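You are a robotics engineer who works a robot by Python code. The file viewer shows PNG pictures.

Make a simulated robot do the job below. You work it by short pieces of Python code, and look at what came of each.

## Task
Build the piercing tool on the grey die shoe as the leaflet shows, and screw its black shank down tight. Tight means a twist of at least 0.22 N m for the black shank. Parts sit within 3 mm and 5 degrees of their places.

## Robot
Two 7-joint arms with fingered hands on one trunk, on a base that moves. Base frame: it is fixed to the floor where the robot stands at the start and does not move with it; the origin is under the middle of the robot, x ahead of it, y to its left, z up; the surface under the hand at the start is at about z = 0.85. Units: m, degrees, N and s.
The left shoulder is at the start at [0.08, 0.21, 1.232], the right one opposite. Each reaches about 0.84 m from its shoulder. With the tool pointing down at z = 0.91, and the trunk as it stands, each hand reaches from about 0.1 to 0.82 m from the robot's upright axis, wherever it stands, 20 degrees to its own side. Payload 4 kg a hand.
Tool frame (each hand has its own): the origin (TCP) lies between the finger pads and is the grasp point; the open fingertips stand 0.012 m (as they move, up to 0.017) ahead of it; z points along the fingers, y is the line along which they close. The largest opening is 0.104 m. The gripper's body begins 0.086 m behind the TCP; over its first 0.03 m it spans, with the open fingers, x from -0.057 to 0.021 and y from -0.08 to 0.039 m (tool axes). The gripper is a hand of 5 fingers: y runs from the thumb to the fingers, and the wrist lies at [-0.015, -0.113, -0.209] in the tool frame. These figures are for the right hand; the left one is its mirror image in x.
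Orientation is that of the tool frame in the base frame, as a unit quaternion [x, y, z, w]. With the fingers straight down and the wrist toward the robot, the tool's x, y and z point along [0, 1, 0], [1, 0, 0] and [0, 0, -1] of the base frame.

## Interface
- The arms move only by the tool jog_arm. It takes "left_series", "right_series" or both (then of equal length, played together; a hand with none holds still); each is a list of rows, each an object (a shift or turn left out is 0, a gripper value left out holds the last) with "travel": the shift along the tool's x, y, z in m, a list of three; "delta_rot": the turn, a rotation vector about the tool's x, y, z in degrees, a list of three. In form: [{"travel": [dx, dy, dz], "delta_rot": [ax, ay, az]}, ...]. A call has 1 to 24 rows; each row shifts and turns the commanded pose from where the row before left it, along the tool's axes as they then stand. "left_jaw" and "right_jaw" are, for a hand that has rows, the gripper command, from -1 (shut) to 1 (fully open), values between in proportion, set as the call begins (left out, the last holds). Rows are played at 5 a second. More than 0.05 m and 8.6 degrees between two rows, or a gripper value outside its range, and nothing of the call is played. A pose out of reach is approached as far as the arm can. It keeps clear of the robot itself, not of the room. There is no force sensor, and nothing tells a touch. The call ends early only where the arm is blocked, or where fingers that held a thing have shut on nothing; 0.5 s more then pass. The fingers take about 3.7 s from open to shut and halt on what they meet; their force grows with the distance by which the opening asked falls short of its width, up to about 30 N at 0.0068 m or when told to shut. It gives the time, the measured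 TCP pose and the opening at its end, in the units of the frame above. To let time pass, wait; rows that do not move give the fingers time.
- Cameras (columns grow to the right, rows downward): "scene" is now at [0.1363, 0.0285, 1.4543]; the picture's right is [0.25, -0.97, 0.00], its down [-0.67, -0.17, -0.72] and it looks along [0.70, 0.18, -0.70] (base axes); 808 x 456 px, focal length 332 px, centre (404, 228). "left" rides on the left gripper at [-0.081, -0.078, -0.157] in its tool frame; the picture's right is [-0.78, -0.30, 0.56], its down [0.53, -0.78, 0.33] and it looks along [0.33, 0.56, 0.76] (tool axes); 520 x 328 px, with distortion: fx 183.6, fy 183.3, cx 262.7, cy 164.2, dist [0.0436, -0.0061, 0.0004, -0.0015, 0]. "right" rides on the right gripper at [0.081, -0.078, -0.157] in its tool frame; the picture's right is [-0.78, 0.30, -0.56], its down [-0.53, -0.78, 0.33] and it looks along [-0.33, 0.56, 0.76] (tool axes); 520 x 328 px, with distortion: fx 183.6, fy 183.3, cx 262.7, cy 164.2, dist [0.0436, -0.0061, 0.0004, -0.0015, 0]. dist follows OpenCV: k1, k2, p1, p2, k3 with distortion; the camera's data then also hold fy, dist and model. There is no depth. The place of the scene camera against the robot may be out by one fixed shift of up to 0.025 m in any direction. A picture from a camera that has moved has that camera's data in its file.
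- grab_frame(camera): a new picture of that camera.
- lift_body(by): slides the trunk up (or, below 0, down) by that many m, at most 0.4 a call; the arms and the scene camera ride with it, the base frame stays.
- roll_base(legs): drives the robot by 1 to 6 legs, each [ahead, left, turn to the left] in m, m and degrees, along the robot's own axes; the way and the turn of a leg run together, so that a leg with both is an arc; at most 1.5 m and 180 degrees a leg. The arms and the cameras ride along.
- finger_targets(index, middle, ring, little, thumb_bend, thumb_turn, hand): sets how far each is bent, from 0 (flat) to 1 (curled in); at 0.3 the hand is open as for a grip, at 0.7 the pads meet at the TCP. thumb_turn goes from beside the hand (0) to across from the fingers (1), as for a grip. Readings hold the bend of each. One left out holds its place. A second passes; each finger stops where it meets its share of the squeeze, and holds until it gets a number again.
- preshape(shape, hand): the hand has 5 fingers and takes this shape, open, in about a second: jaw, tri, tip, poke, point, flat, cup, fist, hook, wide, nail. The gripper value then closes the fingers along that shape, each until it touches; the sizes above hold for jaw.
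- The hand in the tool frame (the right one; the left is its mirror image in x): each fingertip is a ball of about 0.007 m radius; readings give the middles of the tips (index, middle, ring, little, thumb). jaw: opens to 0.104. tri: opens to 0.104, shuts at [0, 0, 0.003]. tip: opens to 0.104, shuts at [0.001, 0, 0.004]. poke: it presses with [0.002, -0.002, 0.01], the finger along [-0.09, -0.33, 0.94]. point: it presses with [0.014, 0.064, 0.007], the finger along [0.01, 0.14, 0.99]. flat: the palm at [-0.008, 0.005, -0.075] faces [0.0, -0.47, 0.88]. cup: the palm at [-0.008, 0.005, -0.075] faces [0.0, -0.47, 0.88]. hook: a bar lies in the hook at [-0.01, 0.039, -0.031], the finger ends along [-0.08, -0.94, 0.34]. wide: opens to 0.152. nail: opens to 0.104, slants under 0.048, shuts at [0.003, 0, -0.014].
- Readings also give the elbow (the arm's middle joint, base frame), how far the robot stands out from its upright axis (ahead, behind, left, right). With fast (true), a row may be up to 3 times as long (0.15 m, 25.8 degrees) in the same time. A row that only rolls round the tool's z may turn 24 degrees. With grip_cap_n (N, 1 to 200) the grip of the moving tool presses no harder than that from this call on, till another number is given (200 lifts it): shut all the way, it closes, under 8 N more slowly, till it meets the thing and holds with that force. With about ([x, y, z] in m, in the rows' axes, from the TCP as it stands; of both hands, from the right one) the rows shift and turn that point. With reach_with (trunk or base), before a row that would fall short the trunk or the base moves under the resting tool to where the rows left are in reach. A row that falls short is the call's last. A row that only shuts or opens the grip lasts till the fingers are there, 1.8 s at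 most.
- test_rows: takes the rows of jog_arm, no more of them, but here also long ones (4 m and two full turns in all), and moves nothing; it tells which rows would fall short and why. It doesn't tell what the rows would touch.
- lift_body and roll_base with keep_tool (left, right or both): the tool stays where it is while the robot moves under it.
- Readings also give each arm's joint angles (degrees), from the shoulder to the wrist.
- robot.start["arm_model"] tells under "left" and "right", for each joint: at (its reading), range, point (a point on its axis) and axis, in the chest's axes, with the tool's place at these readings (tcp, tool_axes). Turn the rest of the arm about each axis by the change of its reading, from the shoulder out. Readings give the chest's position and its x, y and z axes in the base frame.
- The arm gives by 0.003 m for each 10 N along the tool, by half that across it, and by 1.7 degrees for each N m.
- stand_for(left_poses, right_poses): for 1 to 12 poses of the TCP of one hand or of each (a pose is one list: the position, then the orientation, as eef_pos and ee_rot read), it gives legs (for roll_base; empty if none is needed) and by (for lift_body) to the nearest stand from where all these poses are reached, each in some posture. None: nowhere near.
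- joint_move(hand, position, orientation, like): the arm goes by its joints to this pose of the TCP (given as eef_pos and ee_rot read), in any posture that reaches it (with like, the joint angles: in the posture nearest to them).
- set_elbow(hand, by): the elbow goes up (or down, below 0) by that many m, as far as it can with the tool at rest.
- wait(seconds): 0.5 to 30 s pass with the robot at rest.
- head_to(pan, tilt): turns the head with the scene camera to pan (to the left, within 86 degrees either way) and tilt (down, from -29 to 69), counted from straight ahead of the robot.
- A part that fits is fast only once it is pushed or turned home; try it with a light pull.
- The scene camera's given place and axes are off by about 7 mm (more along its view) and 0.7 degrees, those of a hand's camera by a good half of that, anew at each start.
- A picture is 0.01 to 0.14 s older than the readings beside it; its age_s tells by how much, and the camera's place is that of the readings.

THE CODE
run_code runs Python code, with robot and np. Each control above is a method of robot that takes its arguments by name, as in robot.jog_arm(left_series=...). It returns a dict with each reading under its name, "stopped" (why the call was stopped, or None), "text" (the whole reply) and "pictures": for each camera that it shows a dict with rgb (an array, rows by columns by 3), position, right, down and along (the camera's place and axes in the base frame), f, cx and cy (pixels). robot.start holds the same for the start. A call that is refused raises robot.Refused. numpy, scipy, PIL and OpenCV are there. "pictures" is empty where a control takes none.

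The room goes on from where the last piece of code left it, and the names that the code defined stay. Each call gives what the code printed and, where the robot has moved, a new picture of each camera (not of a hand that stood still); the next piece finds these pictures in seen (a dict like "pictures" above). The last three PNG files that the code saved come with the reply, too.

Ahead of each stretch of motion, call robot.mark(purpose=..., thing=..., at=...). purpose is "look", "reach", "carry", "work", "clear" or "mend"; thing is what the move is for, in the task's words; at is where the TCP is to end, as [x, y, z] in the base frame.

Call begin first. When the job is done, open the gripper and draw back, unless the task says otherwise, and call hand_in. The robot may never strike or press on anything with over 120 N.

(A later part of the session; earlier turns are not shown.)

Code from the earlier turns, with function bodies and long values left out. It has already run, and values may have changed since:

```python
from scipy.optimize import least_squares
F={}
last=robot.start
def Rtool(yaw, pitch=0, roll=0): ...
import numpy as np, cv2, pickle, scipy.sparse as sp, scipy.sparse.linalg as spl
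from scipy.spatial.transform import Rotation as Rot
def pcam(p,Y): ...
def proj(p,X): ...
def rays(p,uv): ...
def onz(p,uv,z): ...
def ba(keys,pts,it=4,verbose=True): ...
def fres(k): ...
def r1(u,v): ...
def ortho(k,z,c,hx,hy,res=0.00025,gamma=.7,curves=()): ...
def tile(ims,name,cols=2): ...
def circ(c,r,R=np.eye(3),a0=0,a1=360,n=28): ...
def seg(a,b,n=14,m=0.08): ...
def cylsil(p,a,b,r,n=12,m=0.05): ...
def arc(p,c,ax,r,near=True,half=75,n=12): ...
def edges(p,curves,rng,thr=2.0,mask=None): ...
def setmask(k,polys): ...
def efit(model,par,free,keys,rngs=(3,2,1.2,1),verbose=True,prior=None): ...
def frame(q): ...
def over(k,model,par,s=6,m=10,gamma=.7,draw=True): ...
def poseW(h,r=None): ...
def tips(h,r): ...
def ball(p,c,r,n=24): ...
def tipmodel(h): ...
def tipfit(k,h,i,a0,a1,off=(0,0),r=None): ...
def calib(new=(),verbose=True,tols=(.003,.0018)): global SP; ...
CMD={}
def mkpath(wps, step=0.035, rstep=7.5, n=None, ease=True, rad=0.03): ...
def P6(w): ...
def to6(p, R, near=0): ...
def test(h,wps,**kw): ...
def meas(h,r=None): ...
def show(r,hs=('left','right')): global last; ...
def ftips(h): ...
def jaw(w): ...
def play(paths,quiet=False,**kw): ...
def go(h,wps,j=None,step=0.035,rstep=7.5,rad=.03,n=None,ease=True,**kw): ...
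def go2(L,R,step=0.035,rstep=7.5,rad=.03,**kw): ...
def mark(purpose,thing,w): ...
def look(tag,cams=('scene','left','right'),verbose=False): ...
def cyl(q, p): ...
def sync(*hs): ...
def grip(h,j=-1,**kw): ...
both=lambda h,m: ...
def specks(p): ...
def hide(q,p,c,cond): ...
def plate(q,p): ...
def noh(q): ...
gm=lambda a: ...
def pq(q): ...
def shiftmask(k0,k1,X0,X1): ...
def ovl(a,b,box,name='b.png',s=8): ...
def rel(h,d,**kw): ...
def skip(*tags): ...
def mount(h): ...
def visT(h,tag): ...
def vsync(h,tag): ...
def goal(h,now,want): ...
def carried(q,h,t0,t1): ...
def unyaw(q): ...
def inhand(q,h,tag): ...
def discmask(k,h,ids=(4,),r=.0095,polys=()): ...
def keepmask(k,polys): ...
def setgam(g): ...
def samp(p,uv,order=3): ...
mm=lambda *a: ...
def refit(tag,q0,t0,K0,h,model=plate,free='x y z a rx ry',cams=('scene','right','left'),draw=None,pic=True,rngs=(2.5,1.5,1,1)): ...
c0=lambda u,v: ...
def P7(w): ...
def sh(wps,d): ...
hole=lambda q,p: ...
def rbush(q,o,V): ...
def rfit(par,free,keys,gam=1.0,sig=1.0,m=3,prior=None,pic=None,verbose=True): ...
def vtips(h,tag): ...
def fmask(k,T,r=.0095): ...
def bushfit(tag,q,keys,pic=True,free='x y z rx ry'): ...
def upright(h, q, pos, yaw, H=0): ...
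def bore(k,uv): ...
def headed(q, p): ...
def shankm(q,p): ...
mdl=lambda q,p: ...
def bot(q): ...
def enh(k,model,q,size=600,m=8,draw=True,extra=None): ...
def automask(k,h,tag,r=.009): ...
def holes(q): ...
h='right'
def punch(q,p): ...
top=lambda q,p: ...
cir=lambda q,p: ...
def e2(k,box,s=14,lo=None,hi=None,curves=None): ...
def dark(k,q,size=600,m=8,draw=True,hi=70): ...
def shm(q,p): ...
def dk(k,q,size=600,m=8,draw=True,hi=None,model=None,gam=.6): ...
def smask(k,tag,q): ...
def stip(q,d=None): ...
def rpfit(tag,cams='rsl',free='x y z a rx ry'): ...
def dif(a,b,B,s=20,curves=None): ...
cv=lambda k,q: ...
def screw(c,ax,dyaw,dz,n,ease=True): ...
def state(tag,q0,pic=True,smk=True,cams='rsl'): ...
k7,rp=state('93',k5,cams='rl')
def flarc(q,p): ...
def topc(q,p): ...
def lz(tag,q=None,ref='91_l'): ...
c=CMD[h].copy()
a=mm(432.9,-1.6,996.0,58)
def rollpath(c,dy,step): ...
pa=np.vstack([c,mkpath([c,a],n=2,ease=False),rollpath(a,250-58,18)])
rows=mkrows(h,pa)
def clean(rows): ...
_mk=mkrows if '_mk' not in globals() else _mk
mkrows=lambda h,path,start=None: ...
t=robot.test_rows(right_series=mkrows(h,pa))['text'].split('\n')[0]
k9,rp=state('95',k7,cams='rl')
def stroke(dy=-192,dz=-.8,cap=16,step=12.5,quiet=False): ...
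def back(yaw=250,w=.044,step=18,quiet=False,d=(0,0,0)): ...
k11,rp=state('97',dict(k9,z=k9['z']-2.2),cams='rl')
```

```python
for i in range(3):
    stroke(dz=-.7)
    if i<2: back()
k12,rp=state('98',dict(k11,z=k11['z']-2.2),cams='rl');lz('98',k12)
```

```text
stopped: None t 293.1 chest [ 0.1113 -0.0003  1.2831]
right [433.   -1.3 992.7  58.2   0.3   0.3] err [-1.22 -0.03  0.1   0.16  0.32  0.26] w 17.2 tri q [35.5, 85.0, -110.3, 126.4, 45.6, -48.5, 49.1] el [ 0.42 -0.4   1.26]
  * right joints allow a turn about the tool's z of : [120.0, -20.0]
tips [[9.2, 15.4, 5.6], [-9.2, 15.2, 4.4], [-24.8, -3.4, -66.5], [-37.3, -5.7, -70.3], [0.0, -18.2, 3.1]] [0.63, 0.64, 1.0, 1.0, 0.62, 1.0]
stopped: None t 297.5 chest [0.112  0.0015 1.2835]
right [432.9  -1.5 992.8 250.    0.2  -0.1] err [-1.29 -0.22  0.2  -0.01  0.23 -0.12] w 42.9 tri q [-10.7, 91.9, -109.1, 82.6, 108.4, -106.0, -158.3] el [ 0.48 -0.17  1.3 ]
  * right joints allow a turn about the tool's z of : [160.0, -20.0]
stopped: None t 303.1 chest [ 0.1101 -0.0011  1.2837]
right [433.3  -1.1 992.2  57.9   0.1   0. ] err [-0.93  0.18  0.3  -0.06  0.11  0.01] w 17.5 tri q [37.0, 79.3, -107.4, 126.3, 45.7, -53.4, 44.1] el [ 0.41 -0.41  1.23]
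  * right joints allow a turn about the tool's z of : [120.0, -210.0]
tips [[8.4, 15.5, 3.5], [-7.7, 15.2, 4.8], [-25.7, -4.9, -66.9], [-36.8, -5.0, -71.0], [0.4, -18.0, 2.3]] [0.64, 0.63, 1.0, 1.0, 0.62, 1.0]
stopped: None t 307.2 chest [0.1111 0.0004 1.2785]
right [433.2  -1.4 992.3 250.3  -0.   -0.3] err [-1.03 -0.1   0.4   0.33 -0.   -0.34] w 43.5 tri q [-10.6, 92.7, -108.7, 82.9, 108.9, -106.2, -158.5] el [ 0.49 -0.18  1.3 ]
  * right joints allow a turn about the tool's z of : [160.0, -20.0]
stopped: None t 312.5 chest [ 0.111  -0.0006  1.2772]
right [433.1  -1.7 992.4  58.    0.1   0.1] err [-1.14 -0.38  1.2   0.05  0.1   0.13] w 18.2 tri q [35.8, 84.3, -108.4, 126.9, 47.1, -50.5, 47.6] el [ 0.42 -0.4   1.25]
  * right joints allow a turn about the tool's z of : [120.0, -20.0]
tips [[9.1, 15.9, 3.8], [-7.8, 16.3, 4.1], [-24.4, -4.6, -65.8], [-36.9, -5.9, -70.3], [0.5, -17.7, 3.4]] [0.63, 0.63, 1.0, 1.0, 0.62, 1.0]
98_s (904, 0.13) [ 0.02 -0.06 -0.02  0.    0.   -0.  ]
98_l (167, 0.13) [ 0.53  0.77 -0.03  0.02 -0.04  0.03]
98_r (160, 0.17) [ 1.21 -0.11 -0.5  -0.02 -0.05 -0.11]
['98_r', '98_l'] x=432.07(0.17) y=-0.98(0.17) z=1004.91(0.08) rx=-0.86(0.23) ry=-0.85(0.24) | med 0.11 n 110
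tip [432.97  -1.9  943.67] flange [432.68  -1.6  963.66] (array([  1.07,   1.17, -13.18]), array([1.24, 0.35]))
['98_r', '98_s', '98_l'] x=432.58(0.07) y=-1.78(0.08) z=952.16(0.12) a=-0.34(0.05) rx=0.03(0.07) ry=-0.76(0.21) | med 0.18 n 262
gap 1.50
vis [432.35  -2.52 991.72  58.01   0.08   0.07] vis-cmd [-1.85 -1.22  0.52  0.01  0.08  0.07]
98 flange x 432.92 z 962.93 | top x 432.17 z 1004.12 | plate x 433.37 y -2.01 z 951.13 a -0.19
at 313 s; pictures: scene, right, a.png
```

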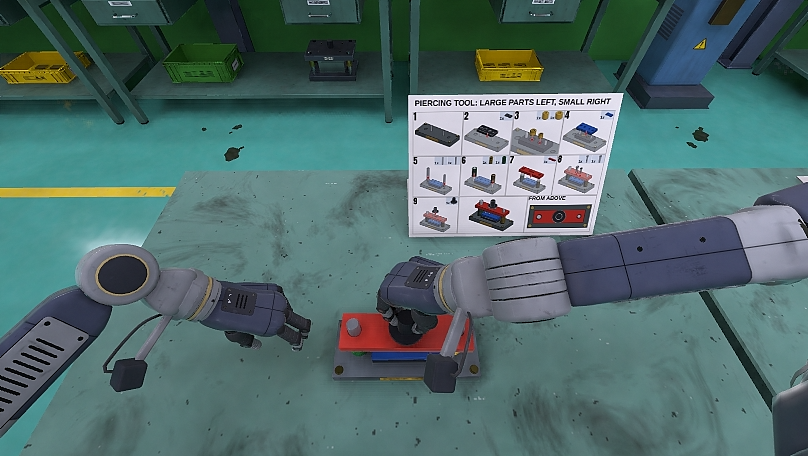

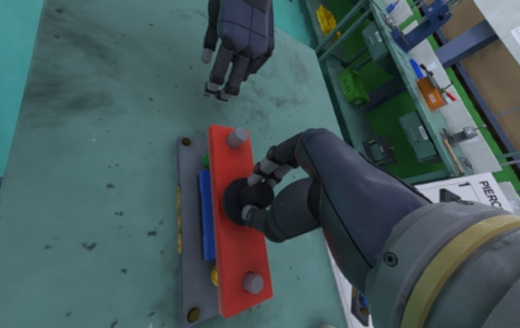

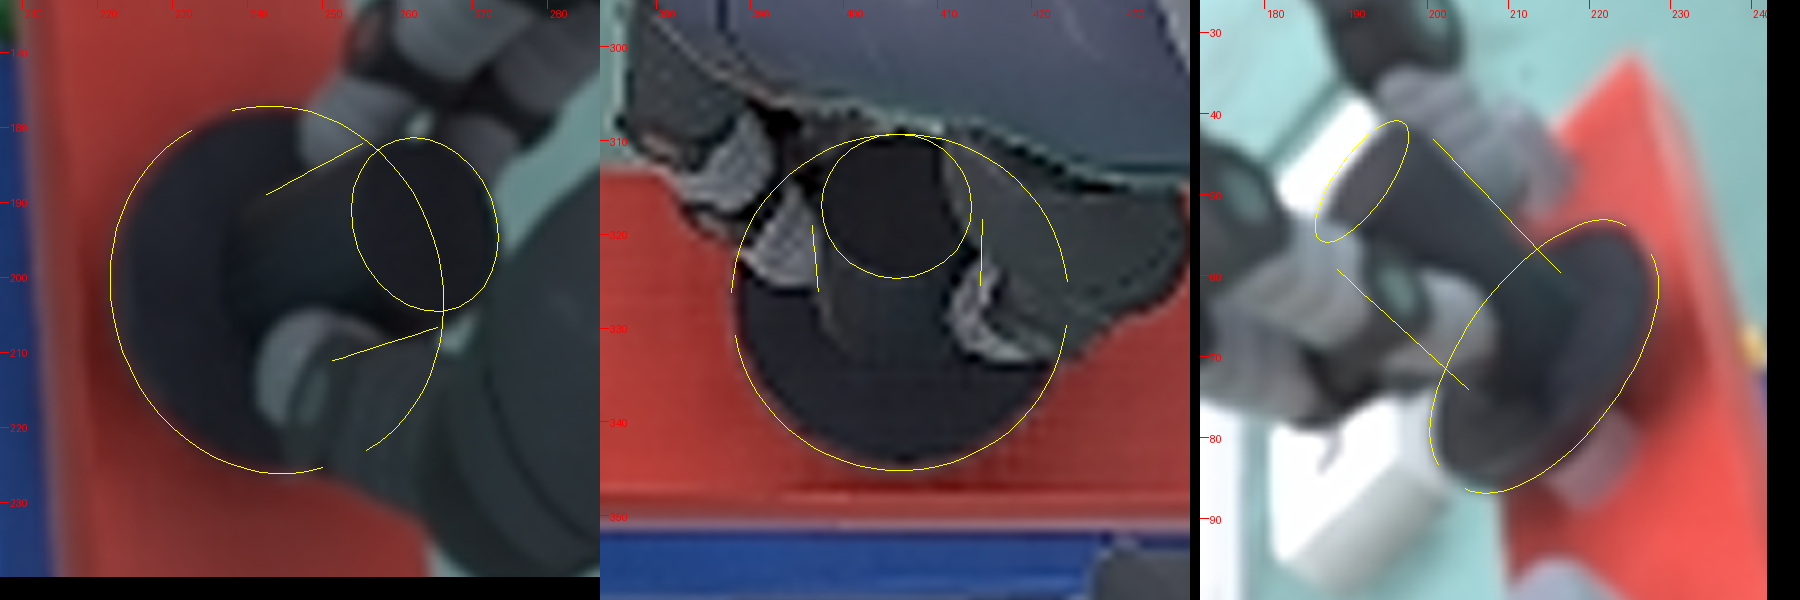

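```python
back(d=(.3,0,0));stroke(dz=-.7,step=11)
k13,rp=state('99',dict(k12,z=k12['z']-.7),cams='rl');lz('99',k13)
```

```text
stopped: None t 316.9 chest [ 0.1121 -0.0004  1.2742]
right [433.   -2.2 991.9 249.9   0.1  -0.3] err [-1.52 -0.89  0.7  -0.13  0.11 -0.34] w 44.0 tri q [-10.3, 92.5, -107.8, 82.8, 108.7, -107.1, -158.1] el [ 0.49 -0.18  1.29]
  * right joints allow a turn about the tool's z of : [160.0, -20.0]
stopped: None t 322.6 chest [ 0.1106 -0.0013  1.2747]
right [431.7  -0.7 992.   58.3   0.1   0.4] err [-2.79  0.55  1.5   0.28  0.08  0.35] w 16.3 tri q [36.0, 83.3, -107.5, 126.6, 48.0, -51.2, 46.0] el [ 0.42 -0.4   1.24]
  * right joints allow a turn about the tool's z of : [120.0, -20.0]
tips [[9.4, 12.0, 3.1], [-7.7, 17.2, 3.9], [-25.5, -4.1, -66.1], [-36.8, -5.4, -70.3], [-6.8, -17.8, 2.7]] [0.66, 0.62, 1.0, 1.0, 0.62, 1.0]
99_s (866, 0.15) [-0.09  0.02 -0.06  0.   -0.01  0.  ]
99_l (164, 0.14) [ 0.55  0.75  0.06  0.03 -0.04  0.03]
99_r (156, 0.19) [-0.55 -0.72  0.24  0.01 -0.02  0.13]
['99_r', '99_l'] x=435.34(0.19) y=-1.38(0.19) z=1004.48(0.10) rx=-0.69(0.27) ry=0.93(0.29) | med 0.13 n 106
tip [434.35  -2.12 943.24] flange [434.67  -1.88 963.24] (array([ -3.28,   1.31, -13.26]), array([-0.13,  1.15]))
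['99_r', '99_s', '99_l'] x=434.49(0.09) y=-1.85(0.12) z=952.25(0.19) a=-0.28(0.06) rx=-0.21(0.08) ry=0.89(0.22) | med 0.20 n 253
gap 0.99
vis [431.81  -0.73 991.24  58.36   0.08   0.3 ] vis-cmd [-2.69  0.57  0.74  0.36  0.08  0.3 ]
99 flange x 435.48 z 963.10 | top x 436.28 z 1004.35 | plate x 436.10 y -4.39 z 949.85 a -0.22
at 323 s; pictures: scene, a.png
```

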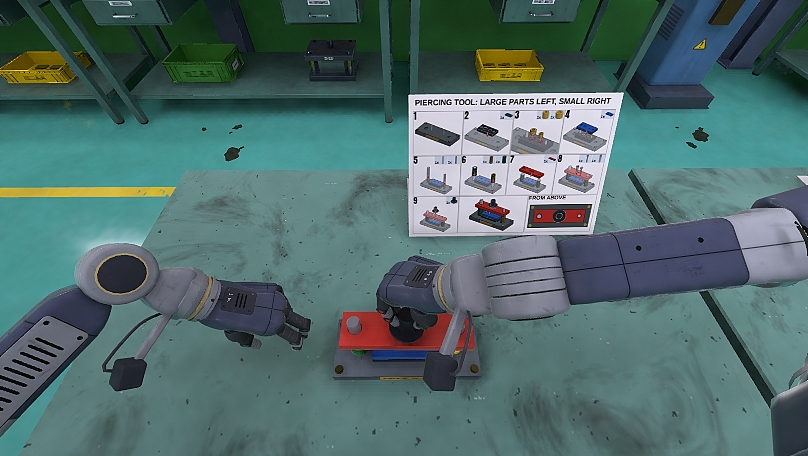

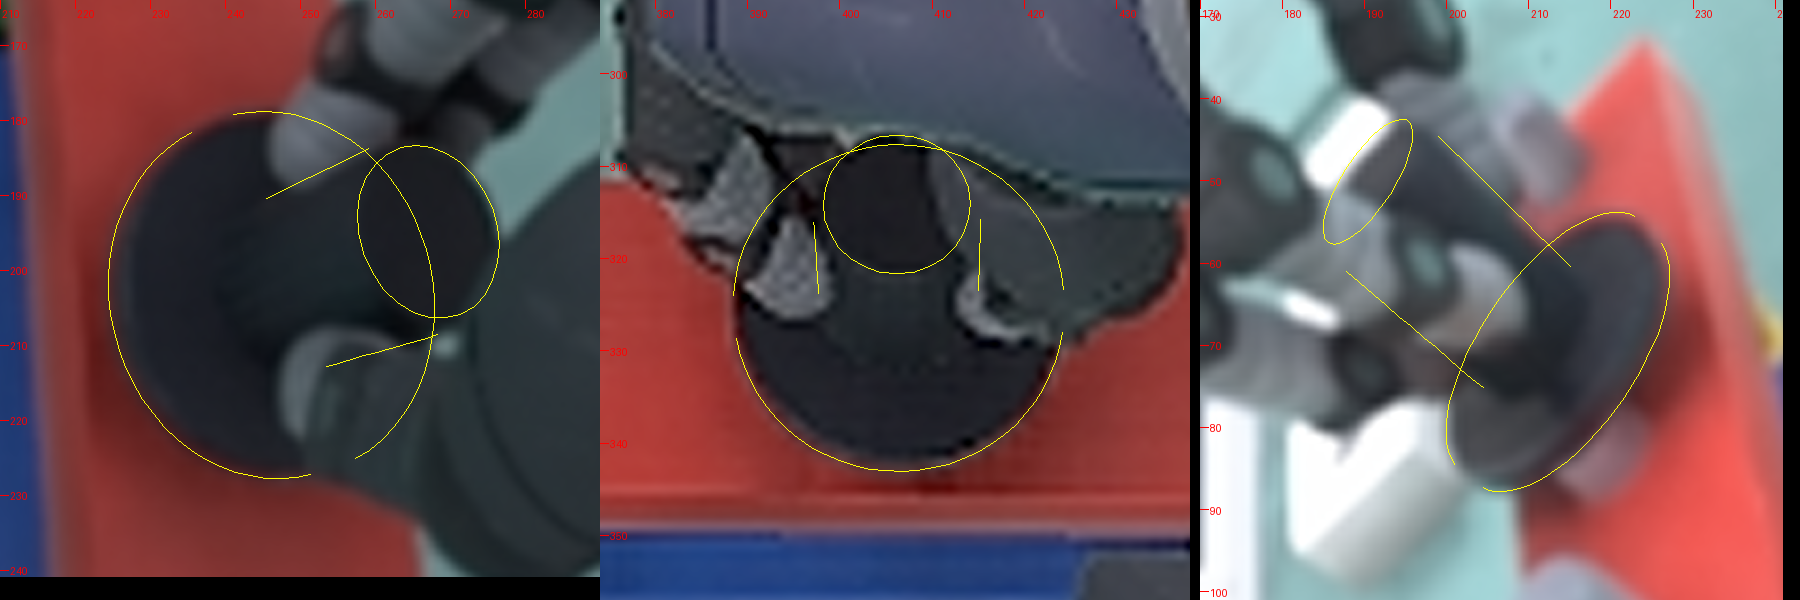

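```python
def relpose(k0,k1):
    # fine camera motion between two frames from dense features on the table and far background
    p0,p1=F[k0],F[k1];g=lambda p:np.clip(255*(np.clip(p['img'].mean(2),0,255)/255)**.7,0,255).astype(np.uint8)
    a,b=g(p0),g(p1);m=np.full(a.shape,255,np.uint8);cv2.fillPoly(m,[np.array([(170,100),(330,110),(440,190),(520,190),(520,328),(150,328)],np.int32)],0)
    u=cv2.goodFeaturesToTrack(a,600,.003,5,mask=m);v,st,er=cv2.calcOpticalFlowPyrLK(a,b,u,None,winSize=(15,15),maxLevel=1,criteria=(3,50,1e-4));ok=st[:,0]>0;u=u[ok,0];v=v[ok,0]
    o,V=rays(p0,u);X=onz(p0,u,.849);tb=(V[:,2]<-.1)&(X[:,0]>.23)&(X[:,0]<.92)&(abs(X[:,1])<1.5);X=np.where(tb[:,None],X,o+V*2.0)
    u0=proj(p0,X)
    def res(x):
        R=Rot.from_rotvec(np.radians(x[3:])).as_matrix()@p0['R'];return ((pcam(p0,(X-p0['t']-x[:3]/1e3)@R)-u0)-(v-u)).ravel()
    s=least_squares(res,np.zeros(6),loss='cauchy',f_scale=.05);print('cam shift',s.x[:3].round(2),'rot',s.x[3:].round(3),'n',len(u),'med %.3f'%np.median(abs(s.fun)));return s.x
grip(h,jaw(.044))
k14,rp=state('100',k13,cams='rl');lz('100',k14)
relpose('99_r','100_r');relpose('93_r','94_r')
```

```text
stopped: None t 324.1 chest [ 0.11   -0.0008  1.2758]
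right [432.   -2.3 992.   57.7  -0.    0.2] err [-2.54 -1.04  1.5  -0.29 -0.02  0.23] w 44.7 tri q [35.9, 83.1, -107.4, 126.7, 47.6, -51.8, 46.6] el [ 0.42 -0.4   1.24]
  * right joints allow a turn about the tool's z of : [120.0, -20.0]
tips [[8.5, 29.6, 3.5], [-10.1, 29.7, 4.0], [-24.8, -6.7, -56.9], [-37.5, -7.4, -63.8], [-0.9, -29.9, 3.4]] [0.53, 0.53, 0.96, 0.97, 0.51, 1.0]
100_s (896, 0.16) [-0.11  0.08 -0.05 -0.   -0.01 -0.  ]
100_l (168, 0.12) [ 0.43  0.76 -0.06  0.   -0.06  0.03]
100_r (164, 0.16) [-0.37  0.45  0.23 -0.06 -0.01 -0.03]
['100_r', '100_l'] x=433.74(0.15) y=-0.95(0.15) z=1004.43(0.09) rx=-1.06(0.25) ry=-0.18(0.27) | med 0.16 n 138
tip [433.93  -2.08 943.19] flange [433.87  -1.71 963.19] (array([ -0.58,   0.97, -13.14]), array([0.97, 0.81]))
['100_r', '100_s', '100_l'] x=433.64(0.07) y=-1.87(0.08) z=952.25(0.11) a=0.37(0.05) rx=-0.11(0.06) ry=0.25(0.21) | med 0.20 n 254
gap 0.94
vis [432.68  -1.43 991.3   57.76   0.01   0.25] vis-cmd [-1.82 -0.13  0.8  -0.24  0.01  0.25]
100 flange x 434.43 z 962.50 | top x 433.88 z 1003.60 | plate x 434.21 y -1.75 z 951.55 a 0.59
cam shift [0.25 0.88 0.04] rot [-0.102 -0.038 -0.606] n 484 med 0.175
cam shift [0.1  0.51 0.88] rot [-0.319  0.18   0.004] n 478 med 0.170
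at 324 s; pictures: scene, right, a.png
```

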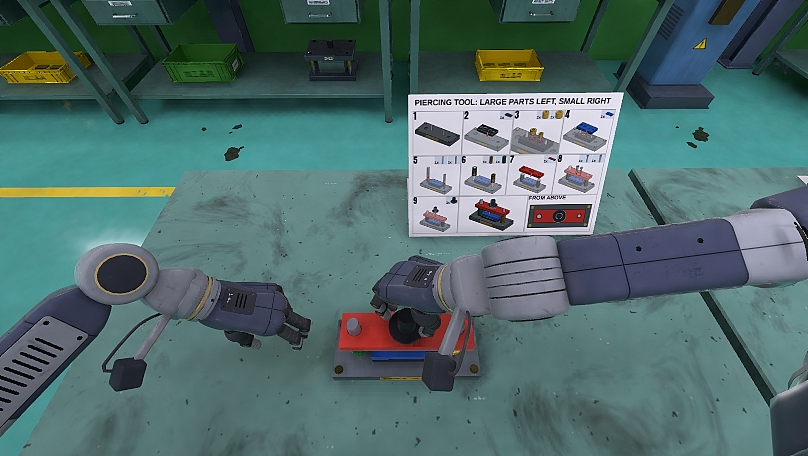

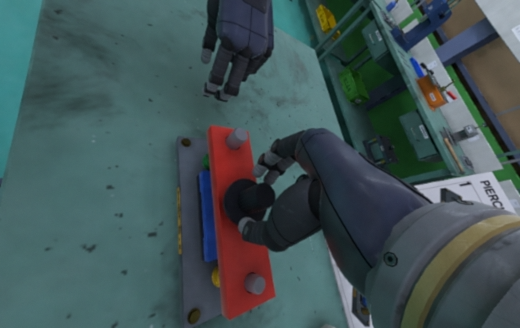

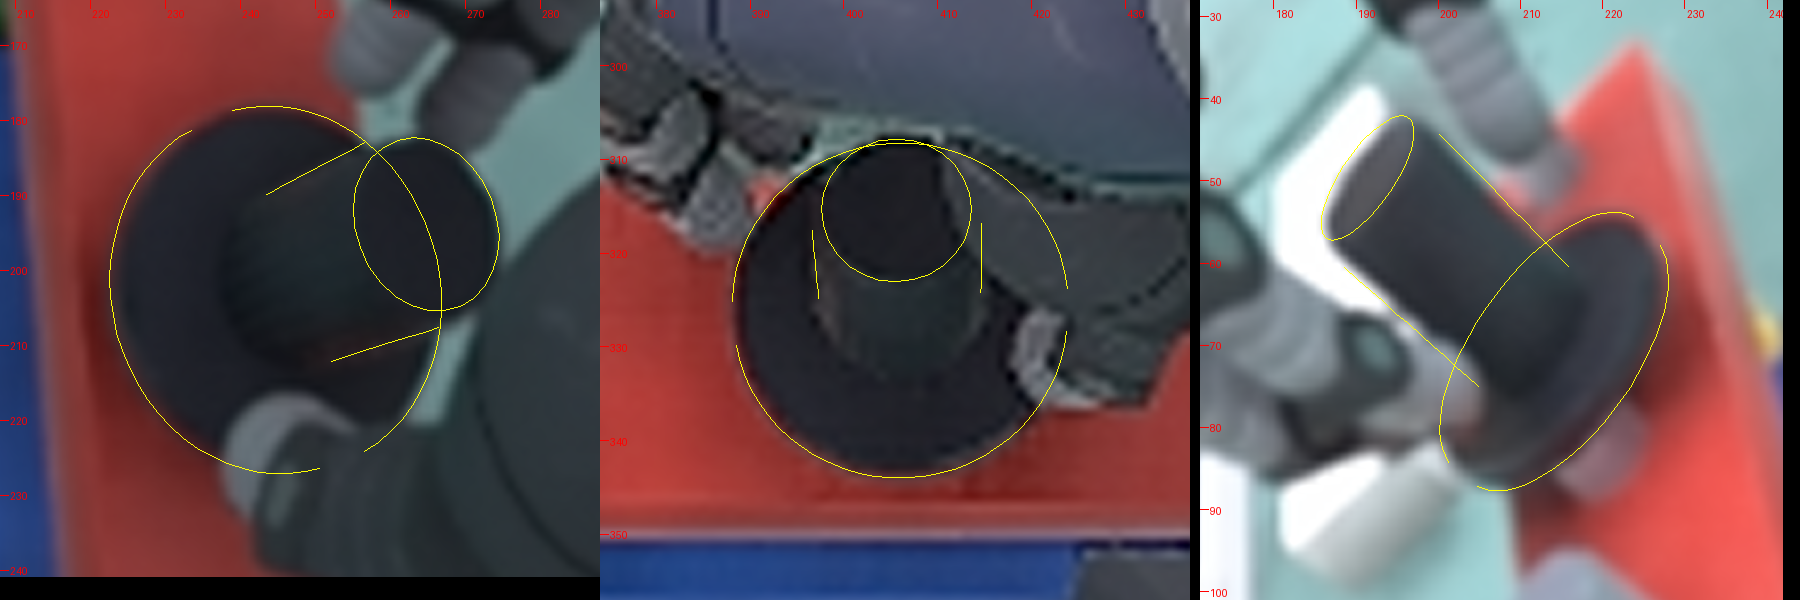

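```python
c=CMD[h].copy();pa=rollpath(c+mm(.3,-.3,-.5),54,16);pa[0,3]=min(pa[0,3],c[3]+8.5)
mark('work','black shank',pa[-1]);play({h:pa})
stroke(dy=-48,dz=0,cap=24,step=7)
k15,rp=state('101',k14,cams='rl');lz('101',k15)
```

```text
stopped: None t 325.6 chest [0.1112 0.0002 1.2735]
right [432.4  -2.6 991.6 111.9   0.4   0.2] err [-2.41 -1.01  1.6  -0.14  0.45  0.2 ] w 44.7 tri q [33.3, 86.5, -103.7, 106.6, 111.2, -50.4, -50.5] el [ 0.43 -0.39  1.26]
  * right joints allow a turn about the tool's z of : [20.0, -160.0]
stopped: None t 329.3 chest [0.1095 0.0021 1.2737]
right [431.5   4.4 990.3  64.3   0.7   0.1] err [-3.3   5.96  0.3   0.26  0.68  0.14] w 14.7 tri q [34.9, 90.5, -110.9, 125.2, 52.7, -41.1, 42.3] el [ 0.42 -0.4   1.28]
  * right joints allow a turn about the tool's z of : [120.0, -10.0]
tips [[8.4, 8.5, 2.5], [-8.4, 14.6, 2.9], [-25.2, -3.8, -66.1], [-36.8, -6.0, -71.2], [11.8, 0.8, -4.2]] [0.71, 0.65, 1.0, 1.0, 0.65, 0.96]
101_s (923, 0.13) [-0.39 -0.64 -0.02  0.03 -0.02 -0.01]
101_l (165, 0.16) [-0.38 -0.9   0.19  0.04 -0.05 -0.03]
101_r (158, 0.15) [0.41 0.1  0.5  0.07 0.07 0.04]
['101_r', '101_l'] x=437.36(0.19) y=-1.96(0.17) z=1004.59(0.09) rx=-0.94(0.25) ry=1.61(0.28) | med 0.11 n 87
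tip [435.63  -2.96 943.37] flange [436.2   -2.63 963.36] (array([ -7.99,  -2.19, -13.84]), array([-0.8 ,  2.16]))
['101_r', '101_s', '101_l'] x=435.49(0.07) y=-2.35(0.09) z=952.55(0.13) a=0.33(0.05) rx=0.14(0.06) ry=1.78(0.19) | med 0.17 n 258
gap 0.81
vis [431.12   3.64 990.81  64.35   0.61   0.25] vis-cmd [-3.68  5.24  0.81  0.35  0.61  0.25]
101 flange x 436.37 z 964.46 | top x 438.04 z 1005.41 | plate x 437.08 y -7.58 z 950.32 a 0.27
at 329 s; pictures: scene, right, a.png
```

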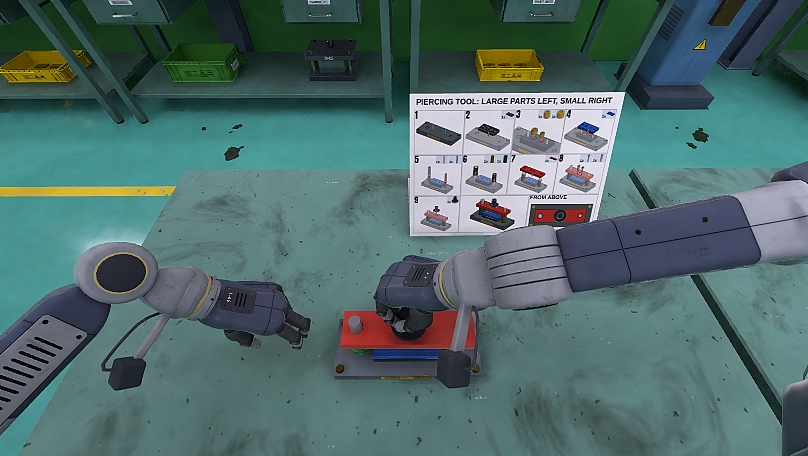

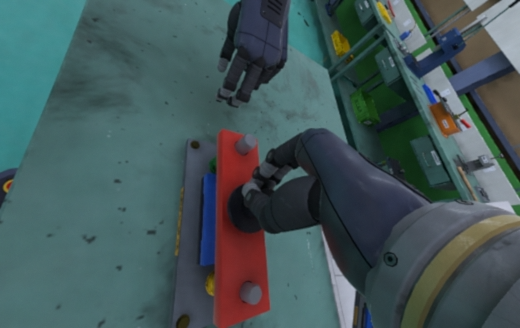

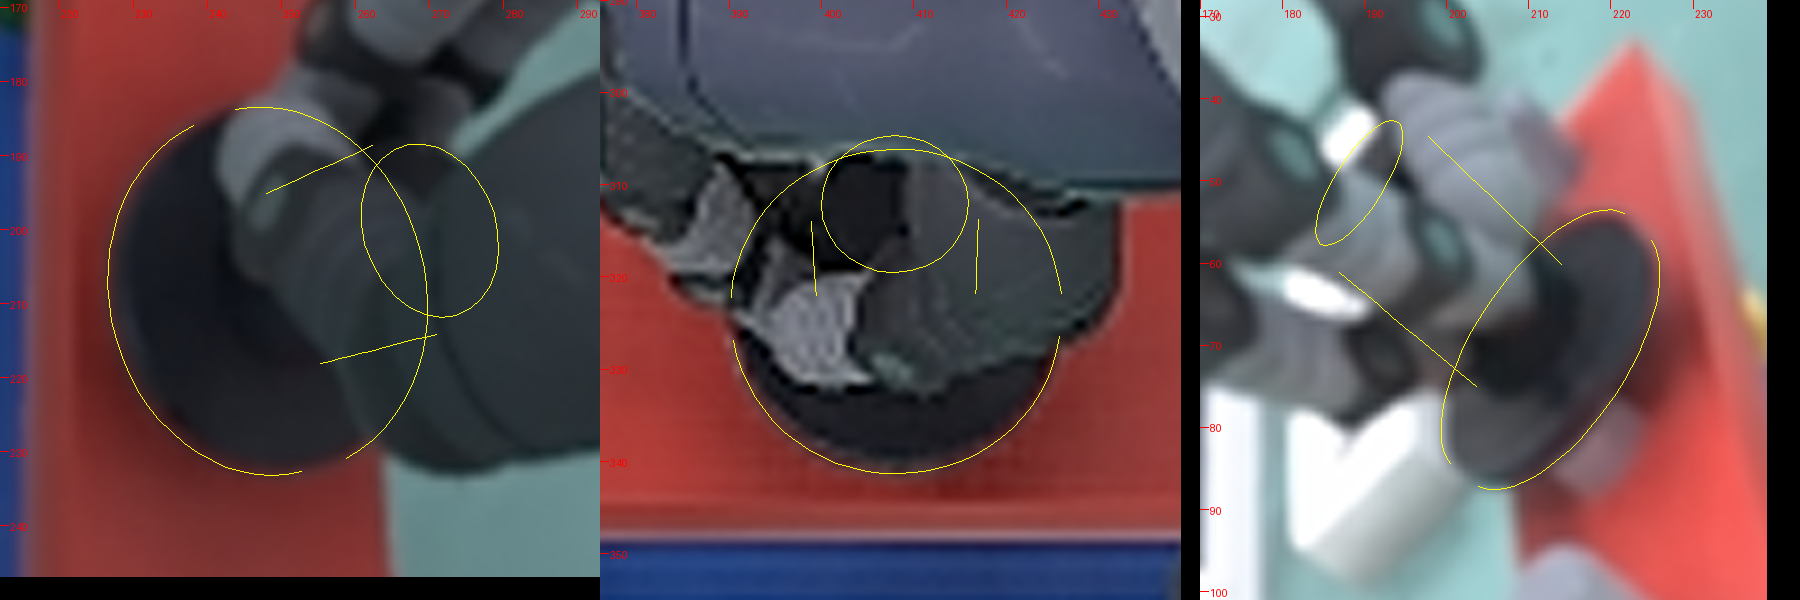

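```python
c=CMD[h].copy();ux=Rtool(c[3])[:,0];print(ux)
pa=np.array([c+mm(*(ux*d)) for d in (10,14,15,15,15,15)])
mark('mend','black shank',pa[-1]);play({h:pa[:3]},right_jaw=jaw(.046),grip_cap_n=16);ftips(h)
k16,rp=state('102',k14,cams='rl');lz('102',k16);relpose('101_r','102_r')
```

```text
[-0.8988  0.4384  0.    ]
stopped: None t 330.4 chest [ 0.1102 -0.0007  1.274 ]
right [419.5   2.8 990.3  63.8   0.1   0. ] err [-1.85 -2.17  0.3  -0.2   0.11  0.01] w 46.1 tri q [33.7, 88.8, -110.3, 127.1, 49.9, -45.0, 45.6] el [ 0.43 -0.4   1.27]
  * right joints allow a turn about the tool's z of : [120.0, -20.0]
tips [[9.1, 30.0, 3.5], [-9.7, 29.7, 4.2], [-24.8, -6.6, -56.4], [-37.3, -7.1, -62.2], [0.1, -31.6, 2.5]] [0.52, 0.52, 0.95, 0.97, 0.52, 1.0]
102_s (876, 0.14) [ 0.18  0.06  0.08 -0.    0.01 -0.  ]
102_l (162, 0.11) [ 0.31 -1.04  1.29  0.03  0.07  0.11]
102_r (153, 0.17) [-0.26  0.33  0.    0.04  0.   -0.07]
['102_r', '102_l'] x=435.85(0.17) y=-1.16(0.23) z=1004.58(0.11) rx=-1.03(0.30) ry=0.63(0.32) | med 0.11 n 111
tip [435.18  -2.27 943.34] flange [435.4   -1.91 963.34] (array([-16.66,   2.38, -13.96]), array([-0.07,  1.26]))
['102_r', '102_s', '102_l'] x=434.65(0.08) y=-1.97(0.09) z=952.53(0.14) a=0.61(0.07) rx=-0.01(0.09) ry=0.97(0.31) | med 0.18 n 246
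gap 0.81
vis [419.85   4.07 990.63  63.79   0.06   0.04] vis-cmd [-1.47 -0.9   0.63 -0.21  0.06  0.04]
102 flange x 435.76 z 962.91 | top x 436.42 z 1004.08 | plate x 435.94 y -4.36 z 950.10 a 0.77
cam shift [-12.95  12.38   1.76] rot [-0.609  0.064 -0.898] n 477 med 0.333
at 330 s; pictures: scene, right, a.png
```

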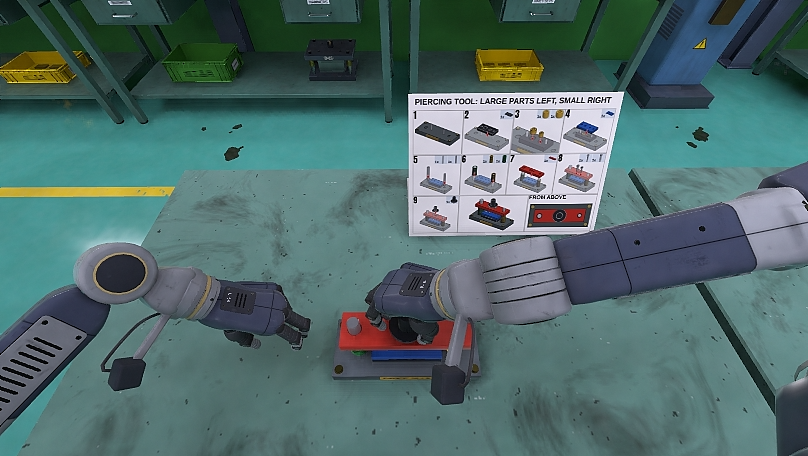

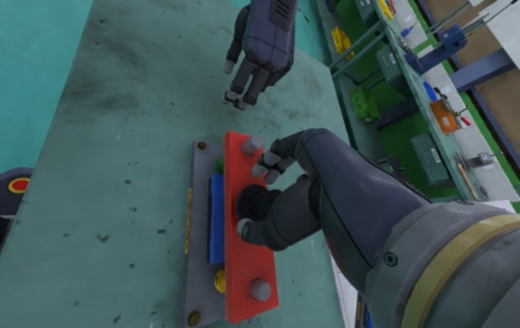

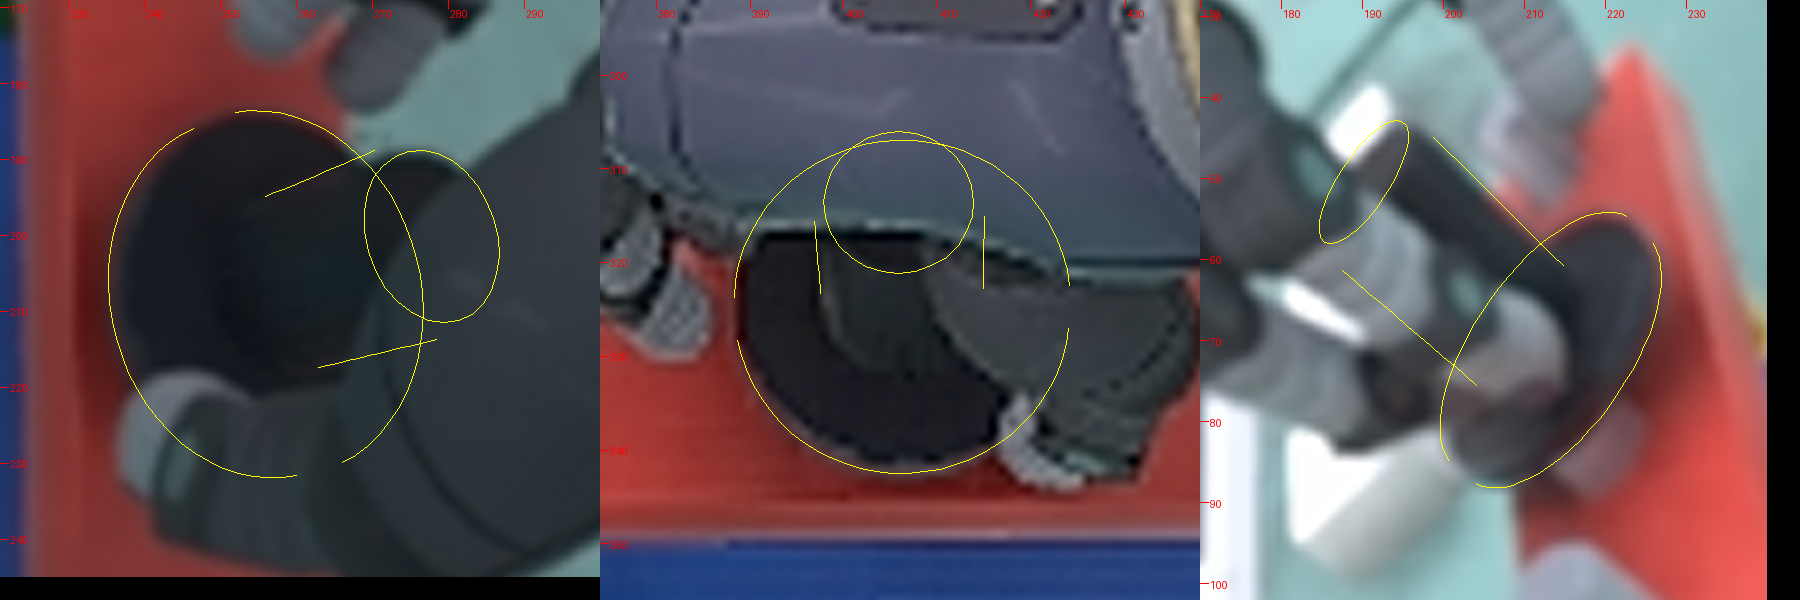

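```python
w=mm(437.6,-1.9,989.5,104)
mark('mend','black shank',w);go(h,[w],rstep=8.4)
k17,rp=state('103',k16,cams='rl');lz('103',k17)
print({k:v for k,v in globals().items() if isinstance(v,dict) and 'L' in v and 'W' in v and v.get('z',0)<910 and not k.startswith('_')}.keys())
```

```text
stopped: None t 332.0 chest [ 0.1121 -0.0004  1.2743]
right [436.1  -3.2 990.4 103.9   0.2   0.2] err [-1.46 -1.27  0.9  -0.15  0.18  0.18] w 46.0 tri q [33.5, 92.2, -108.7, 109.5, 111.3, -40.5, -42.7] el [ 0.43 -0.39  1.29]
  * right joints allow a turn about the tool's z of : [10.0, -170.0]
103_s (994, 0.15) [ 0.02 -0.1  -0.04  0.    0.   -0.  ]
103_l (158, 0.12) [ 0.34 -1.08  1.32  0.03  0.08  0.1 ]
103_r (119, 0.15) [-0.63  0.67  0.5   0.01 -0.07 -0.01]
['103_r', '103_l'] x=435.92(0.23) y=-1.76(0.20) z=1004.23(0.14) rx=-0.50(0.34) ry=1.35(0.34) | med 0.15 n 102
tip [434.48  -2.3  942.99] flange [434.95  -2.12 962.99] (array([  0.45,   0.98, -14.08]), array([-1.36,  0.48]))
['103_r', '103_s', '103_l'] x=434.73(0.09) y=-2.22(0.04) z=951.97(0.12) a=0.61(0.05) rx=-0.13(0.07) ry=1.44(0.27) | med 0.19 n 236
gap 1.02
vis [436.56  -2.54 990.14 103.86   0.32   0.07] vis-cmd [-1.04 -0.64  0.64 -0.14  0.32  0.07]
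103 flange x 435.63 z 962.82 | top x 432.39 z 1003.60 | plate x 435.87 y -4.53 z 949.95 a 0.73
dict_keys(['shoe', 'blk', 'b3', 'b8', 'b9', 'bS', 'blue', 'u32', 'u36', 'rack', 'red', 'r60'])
at 332 s; pictures: scene, right, a.png
```

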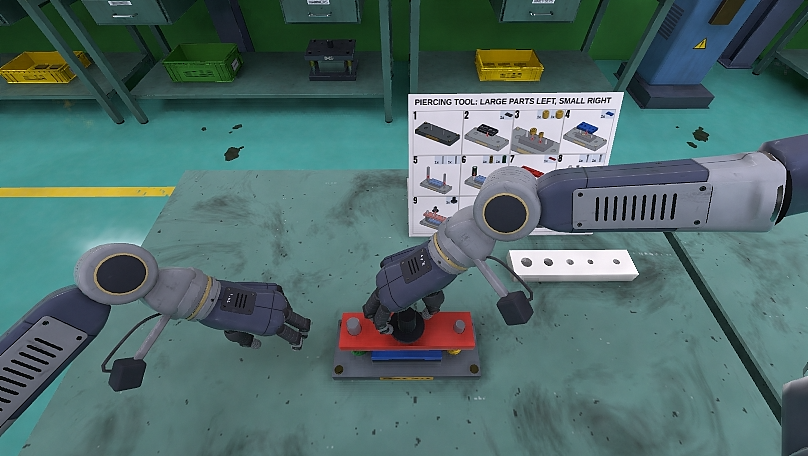

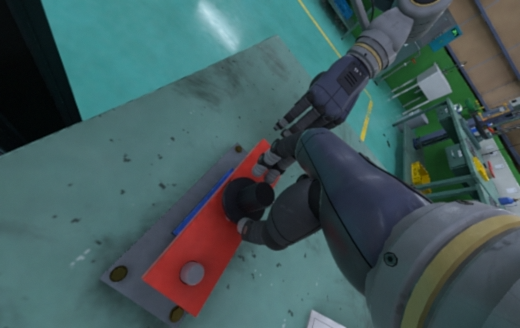

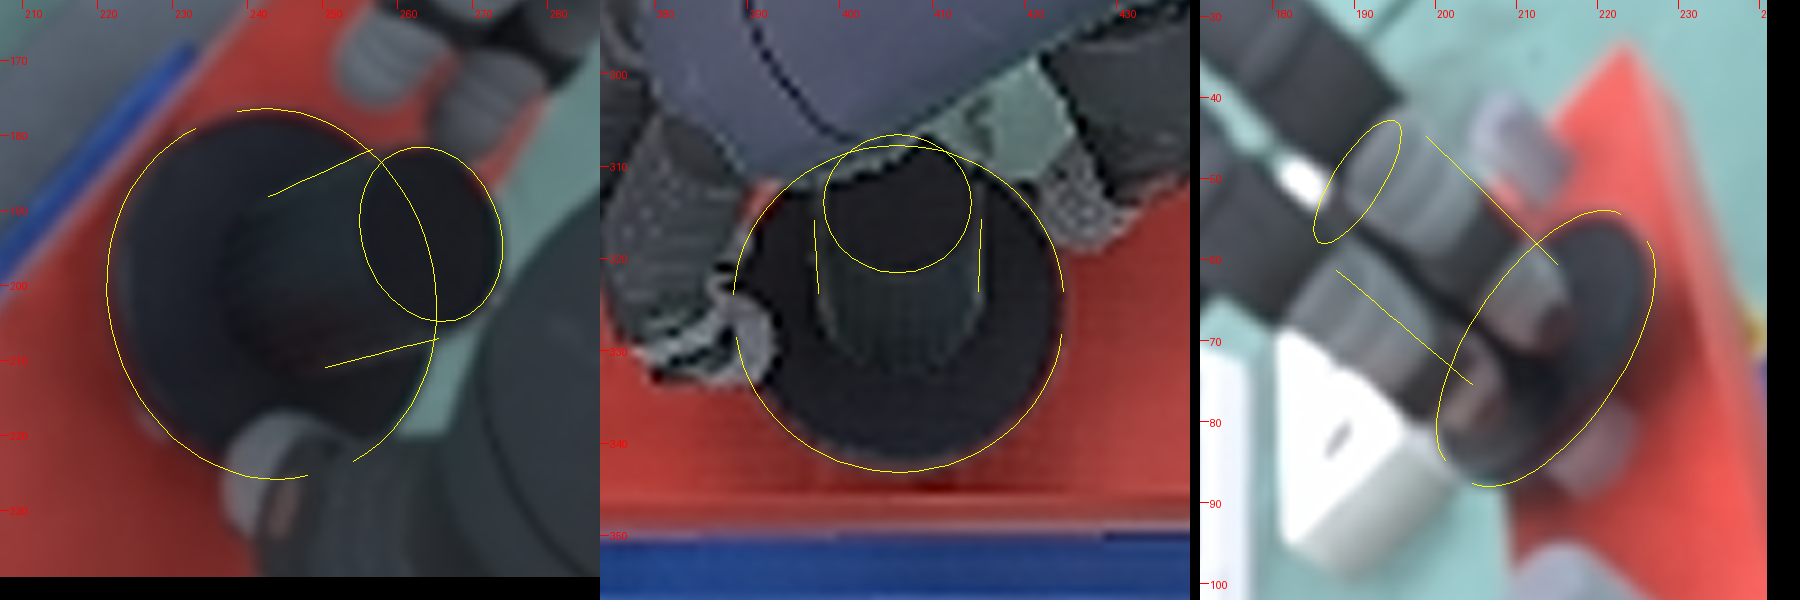

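```python
c=CMD[h].copy();pa=mkpath([c,c+mm(-3.6,.3,-.3,-26)],n=6)
mark('work','black shank',pa[-1]);play({h:np.vstack([c,pa])},right_jaw=-1,grip_cap_n=16);ftips(h)
k18,rp=state('104',dict(k17,x=434),cams='rl');lz('104',k18)
```

```text
stopped: None t 334.9 chest [ 0.1098 -0.0002  1.274 ]
right [432.6  -2.  991.6  78.1   0.3  -0. ] err [-1.4  -0.45  2.4   0.13  0.34 -0.03] w 15.8 tri q [31.3, 103.5, -118.2, 120.8, 73.8, -22.6, 19.6] el [ 0.43 -0.37  1.35]
  * right joints allow a turn about the tool's z of : [140.0, 0.0]
tips [[9.8, 13.5, 3.9], [-9.3, 17.2, 4.6], [-25.2, -4.7, -65.3], [-37.1, -5.5, -71.5], [-6.9, -16.7, 2.9]] [0.65, 0.63, 1.0, 1.0, 0.62, 1.0]
104_s (973, 0.13) [ 0.09 -0.01  0.01  0.    0.    0.  ]
104_l (169, 0.16) [ 0.34 -1.03  1.2   0.01  0.07  0.1 ]
104_r (144, 0.16) [-1.03 -0.19 -0.71 -0.03  0.01  0.04]
['104_r', '104_l'] x=434.86(0.24) y=-1.45(0.20) z=1004.41(0.12) rx=-0.87(0.29) ry=0.26(0.37) | med 0.13 n 91
tip [434.58  -2.37 943.16] flange [434.67  -2.07 963.16] (array([ -1.99,   1.12, -14.28]), array([-0.11,  1.24]))
['104_r', '104_s', '104_l'] x=434.30(0.07) y=-1.88(0.08) z=952.15(0.15) a=-0.25(0.05) rx=-0.21(0.08) ry=0.42(0.22) | med 0.20 n 257
gap 1.01
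vis [432.71  -2.06 990.12  78.21   0.34  -0.04] vis-cmd [-1.29 -0.46  0.92  0.21  0.34 -0.04]
104 flange x 435.07 z 962.72 | top x 435.21 z 1003.77 | plate x 434.83 y -2.03 z 951.32 a -0.01
at 335 s; pictures: scene, right, a.png
```

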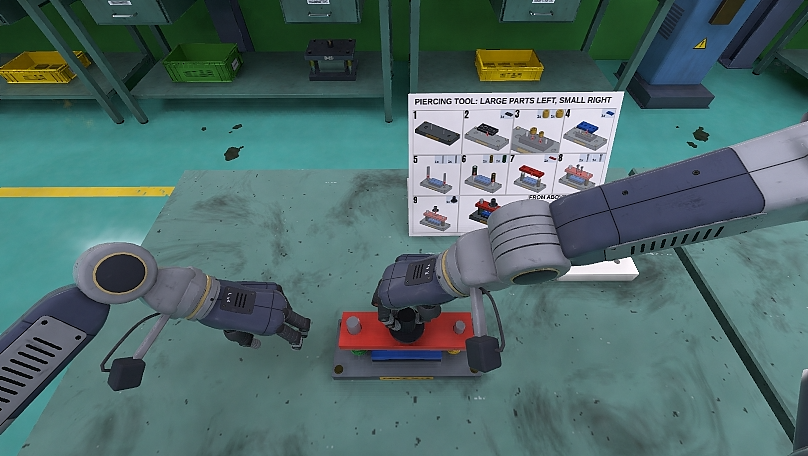

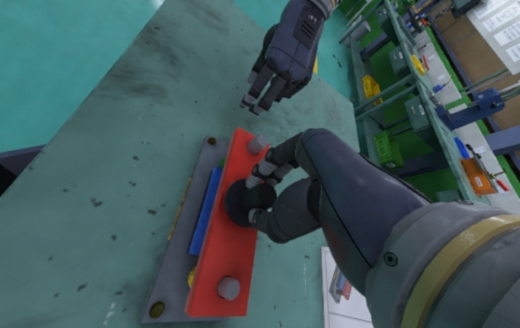

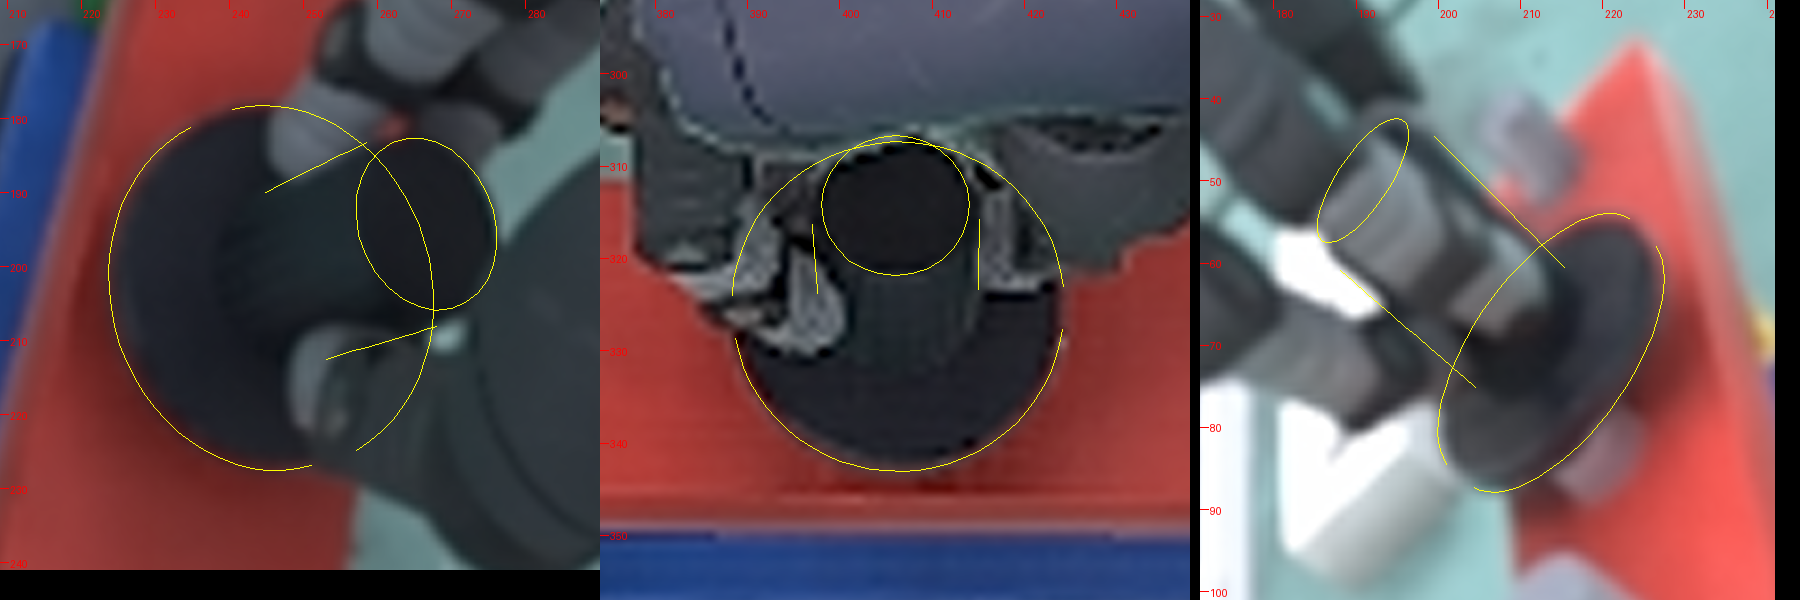

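```python
c=CMD[h].copy();pa=mkpath([c,c+mm(-1.0,.4,0,-12)],n=3,ease=False)
mark('work','black shank',pa[-1]);play({h:pa});ftips(h)
k19,rp=state('105',dict(k17,x=434),cams='rl',pic=False)
if last['right_fingertips'][4][0]<0:
    mark('clear','black shank',CMD[h]);grip(h,jaw(.046))
    k20,rp=state('106',dict(k17,x=433.5),cams='rl');lz('106',k20);relpose('105_r','106_r')
```

```text
stopped: None t 335.9 chest [ 0.1101 -0.0002  1.2735]
right [433.1  -2.4 990.4  66.4  -0.1   0.1] err [ 0.13 -1.15  1.2   0.44 -0.12  0.11] w 15.4 tri q [33.5, 96.0, -113.4, 124.8, 55.4, -36.0, 42.1] el [ 0.43 -0.39  1.31]
  * right joints allow a turn about the tool's z of : [120.0, -10.0]
tips [[9.8, 13.3, 4.5], [-8.4, 15.4, 2.6], [-25.2, -4.7, -65.3], [-37.1, -5.5, -71.5], [-6.3, -17.0, 1.9]] [0.63, 0.64, 1.0, 1.0, 0.62, 1.0]
105_s (941, 0.12) [ 0.01 -0.02 -0.03  0.    0.   -0.  ]
105_l (171, 0.12) [ 0.34 -1.    1.2   0.02  0.07  0.1 ]
105_r (157, 0.16) [-0.33 -0.44 -0.48  0.06  0.05  0.09]
['105_r', '105_l'] x=431.32(0.19) y=-1.27(0.19) z=1004.36(0.10) rx=-0.92(0.27) ry=-1.46(0.27) | med 0.12 n 100
tip [432.87  -2.26 943.14] flange [432.37  -1.94 963.13] (array([  1.21,   0.97, -14.33]), array([1.77, 0.18]))
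['105_r', '105_s', '105_l'] x=432.38(0.08) y=-2.01(0.07) z=952.33(0.13) a=-0.34(0.05) rx=0.01(0.07) ry=-1.55(0.23) | med 0.18 n 255
gap 0.80
vis [432.01  -2.66 990.03  66.54  -0.09   0.07] vis-cmd [-0.99 -1.46  0.83  0.54 -0.09  0.07]
stopped: None t 337.4 chest [ 0.1095 -0.0003  1.2735]
right [430.8  -3.5 989.6  65.9  -0.2   0.1] err [-2.23 -2.29  0.4  -0.14 -0.23  0.11] w 46.7 tri q [33.6, 95.6, -113.3, 124.9, 54.8, -36.7, 42.9] el [ 0.43 -0.39  1.31]
  * right joints allow a turn about the tool's z of : [120.0, -10.0]
tips [[8.3, 30.1, 4.6], [-8.9, 29.5, 4.3], [-25.2, -7.1, -58.0], [-35.4, -8.8, -63.3], [-0.8, -30.9, 2.8]] [0.52, 0.52, 0.96, 0.97, 0.51, 1.0]
106_s (940, 0.12) [ 0.    0.03 -0.04 -0.    0.   -0.  ]
106_l (166, 0.12) [ 0.22 -0.97  1.1   0.02  0.06  0.1 ]
106_r (147, 0.16) [-0.76  0.25  0.72  0.02 -0.03 -0.01]
['106_r', '106_l'] x=432.81(0.20) y=-1.27(0.18) z=1004.10(0.12) rx=-0.82(0.28) ry=-0.27(0.33) | med 0.15 n 130
tip [433.1   -2.15 942.86] flange [433.01  -1.86 962.85] (array([ -0.52,   2.49, -14.71]), array([0.66, 0.48]))
['106_r', '106_s', '106_l'] x=432.90(0.07) y=-1.98(0.08) z=952.13(0.12) a=0.39(0.05) rx=-0.06(0.07) ry=-0.82(0.24) | med 0.19 n 255
gap 0.72
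vis [431.29  -3.35 989.4   65.94  -0.16   0.08] vis-cmd [-1.71 -2.15  0.2  -0.06 -0.16  0.08]
106 flange x 433.19 z 962.37 | top x 432.63 z 1003.53 | plate x 433.50 y -1.32 z 951.60 a 0.55
cam shift [-1.03  0.7  -0.33] rot [-0.071  0.046 -0.598] n 503 med 0.164
at 337 s; pictures: scene, right, a.png
```

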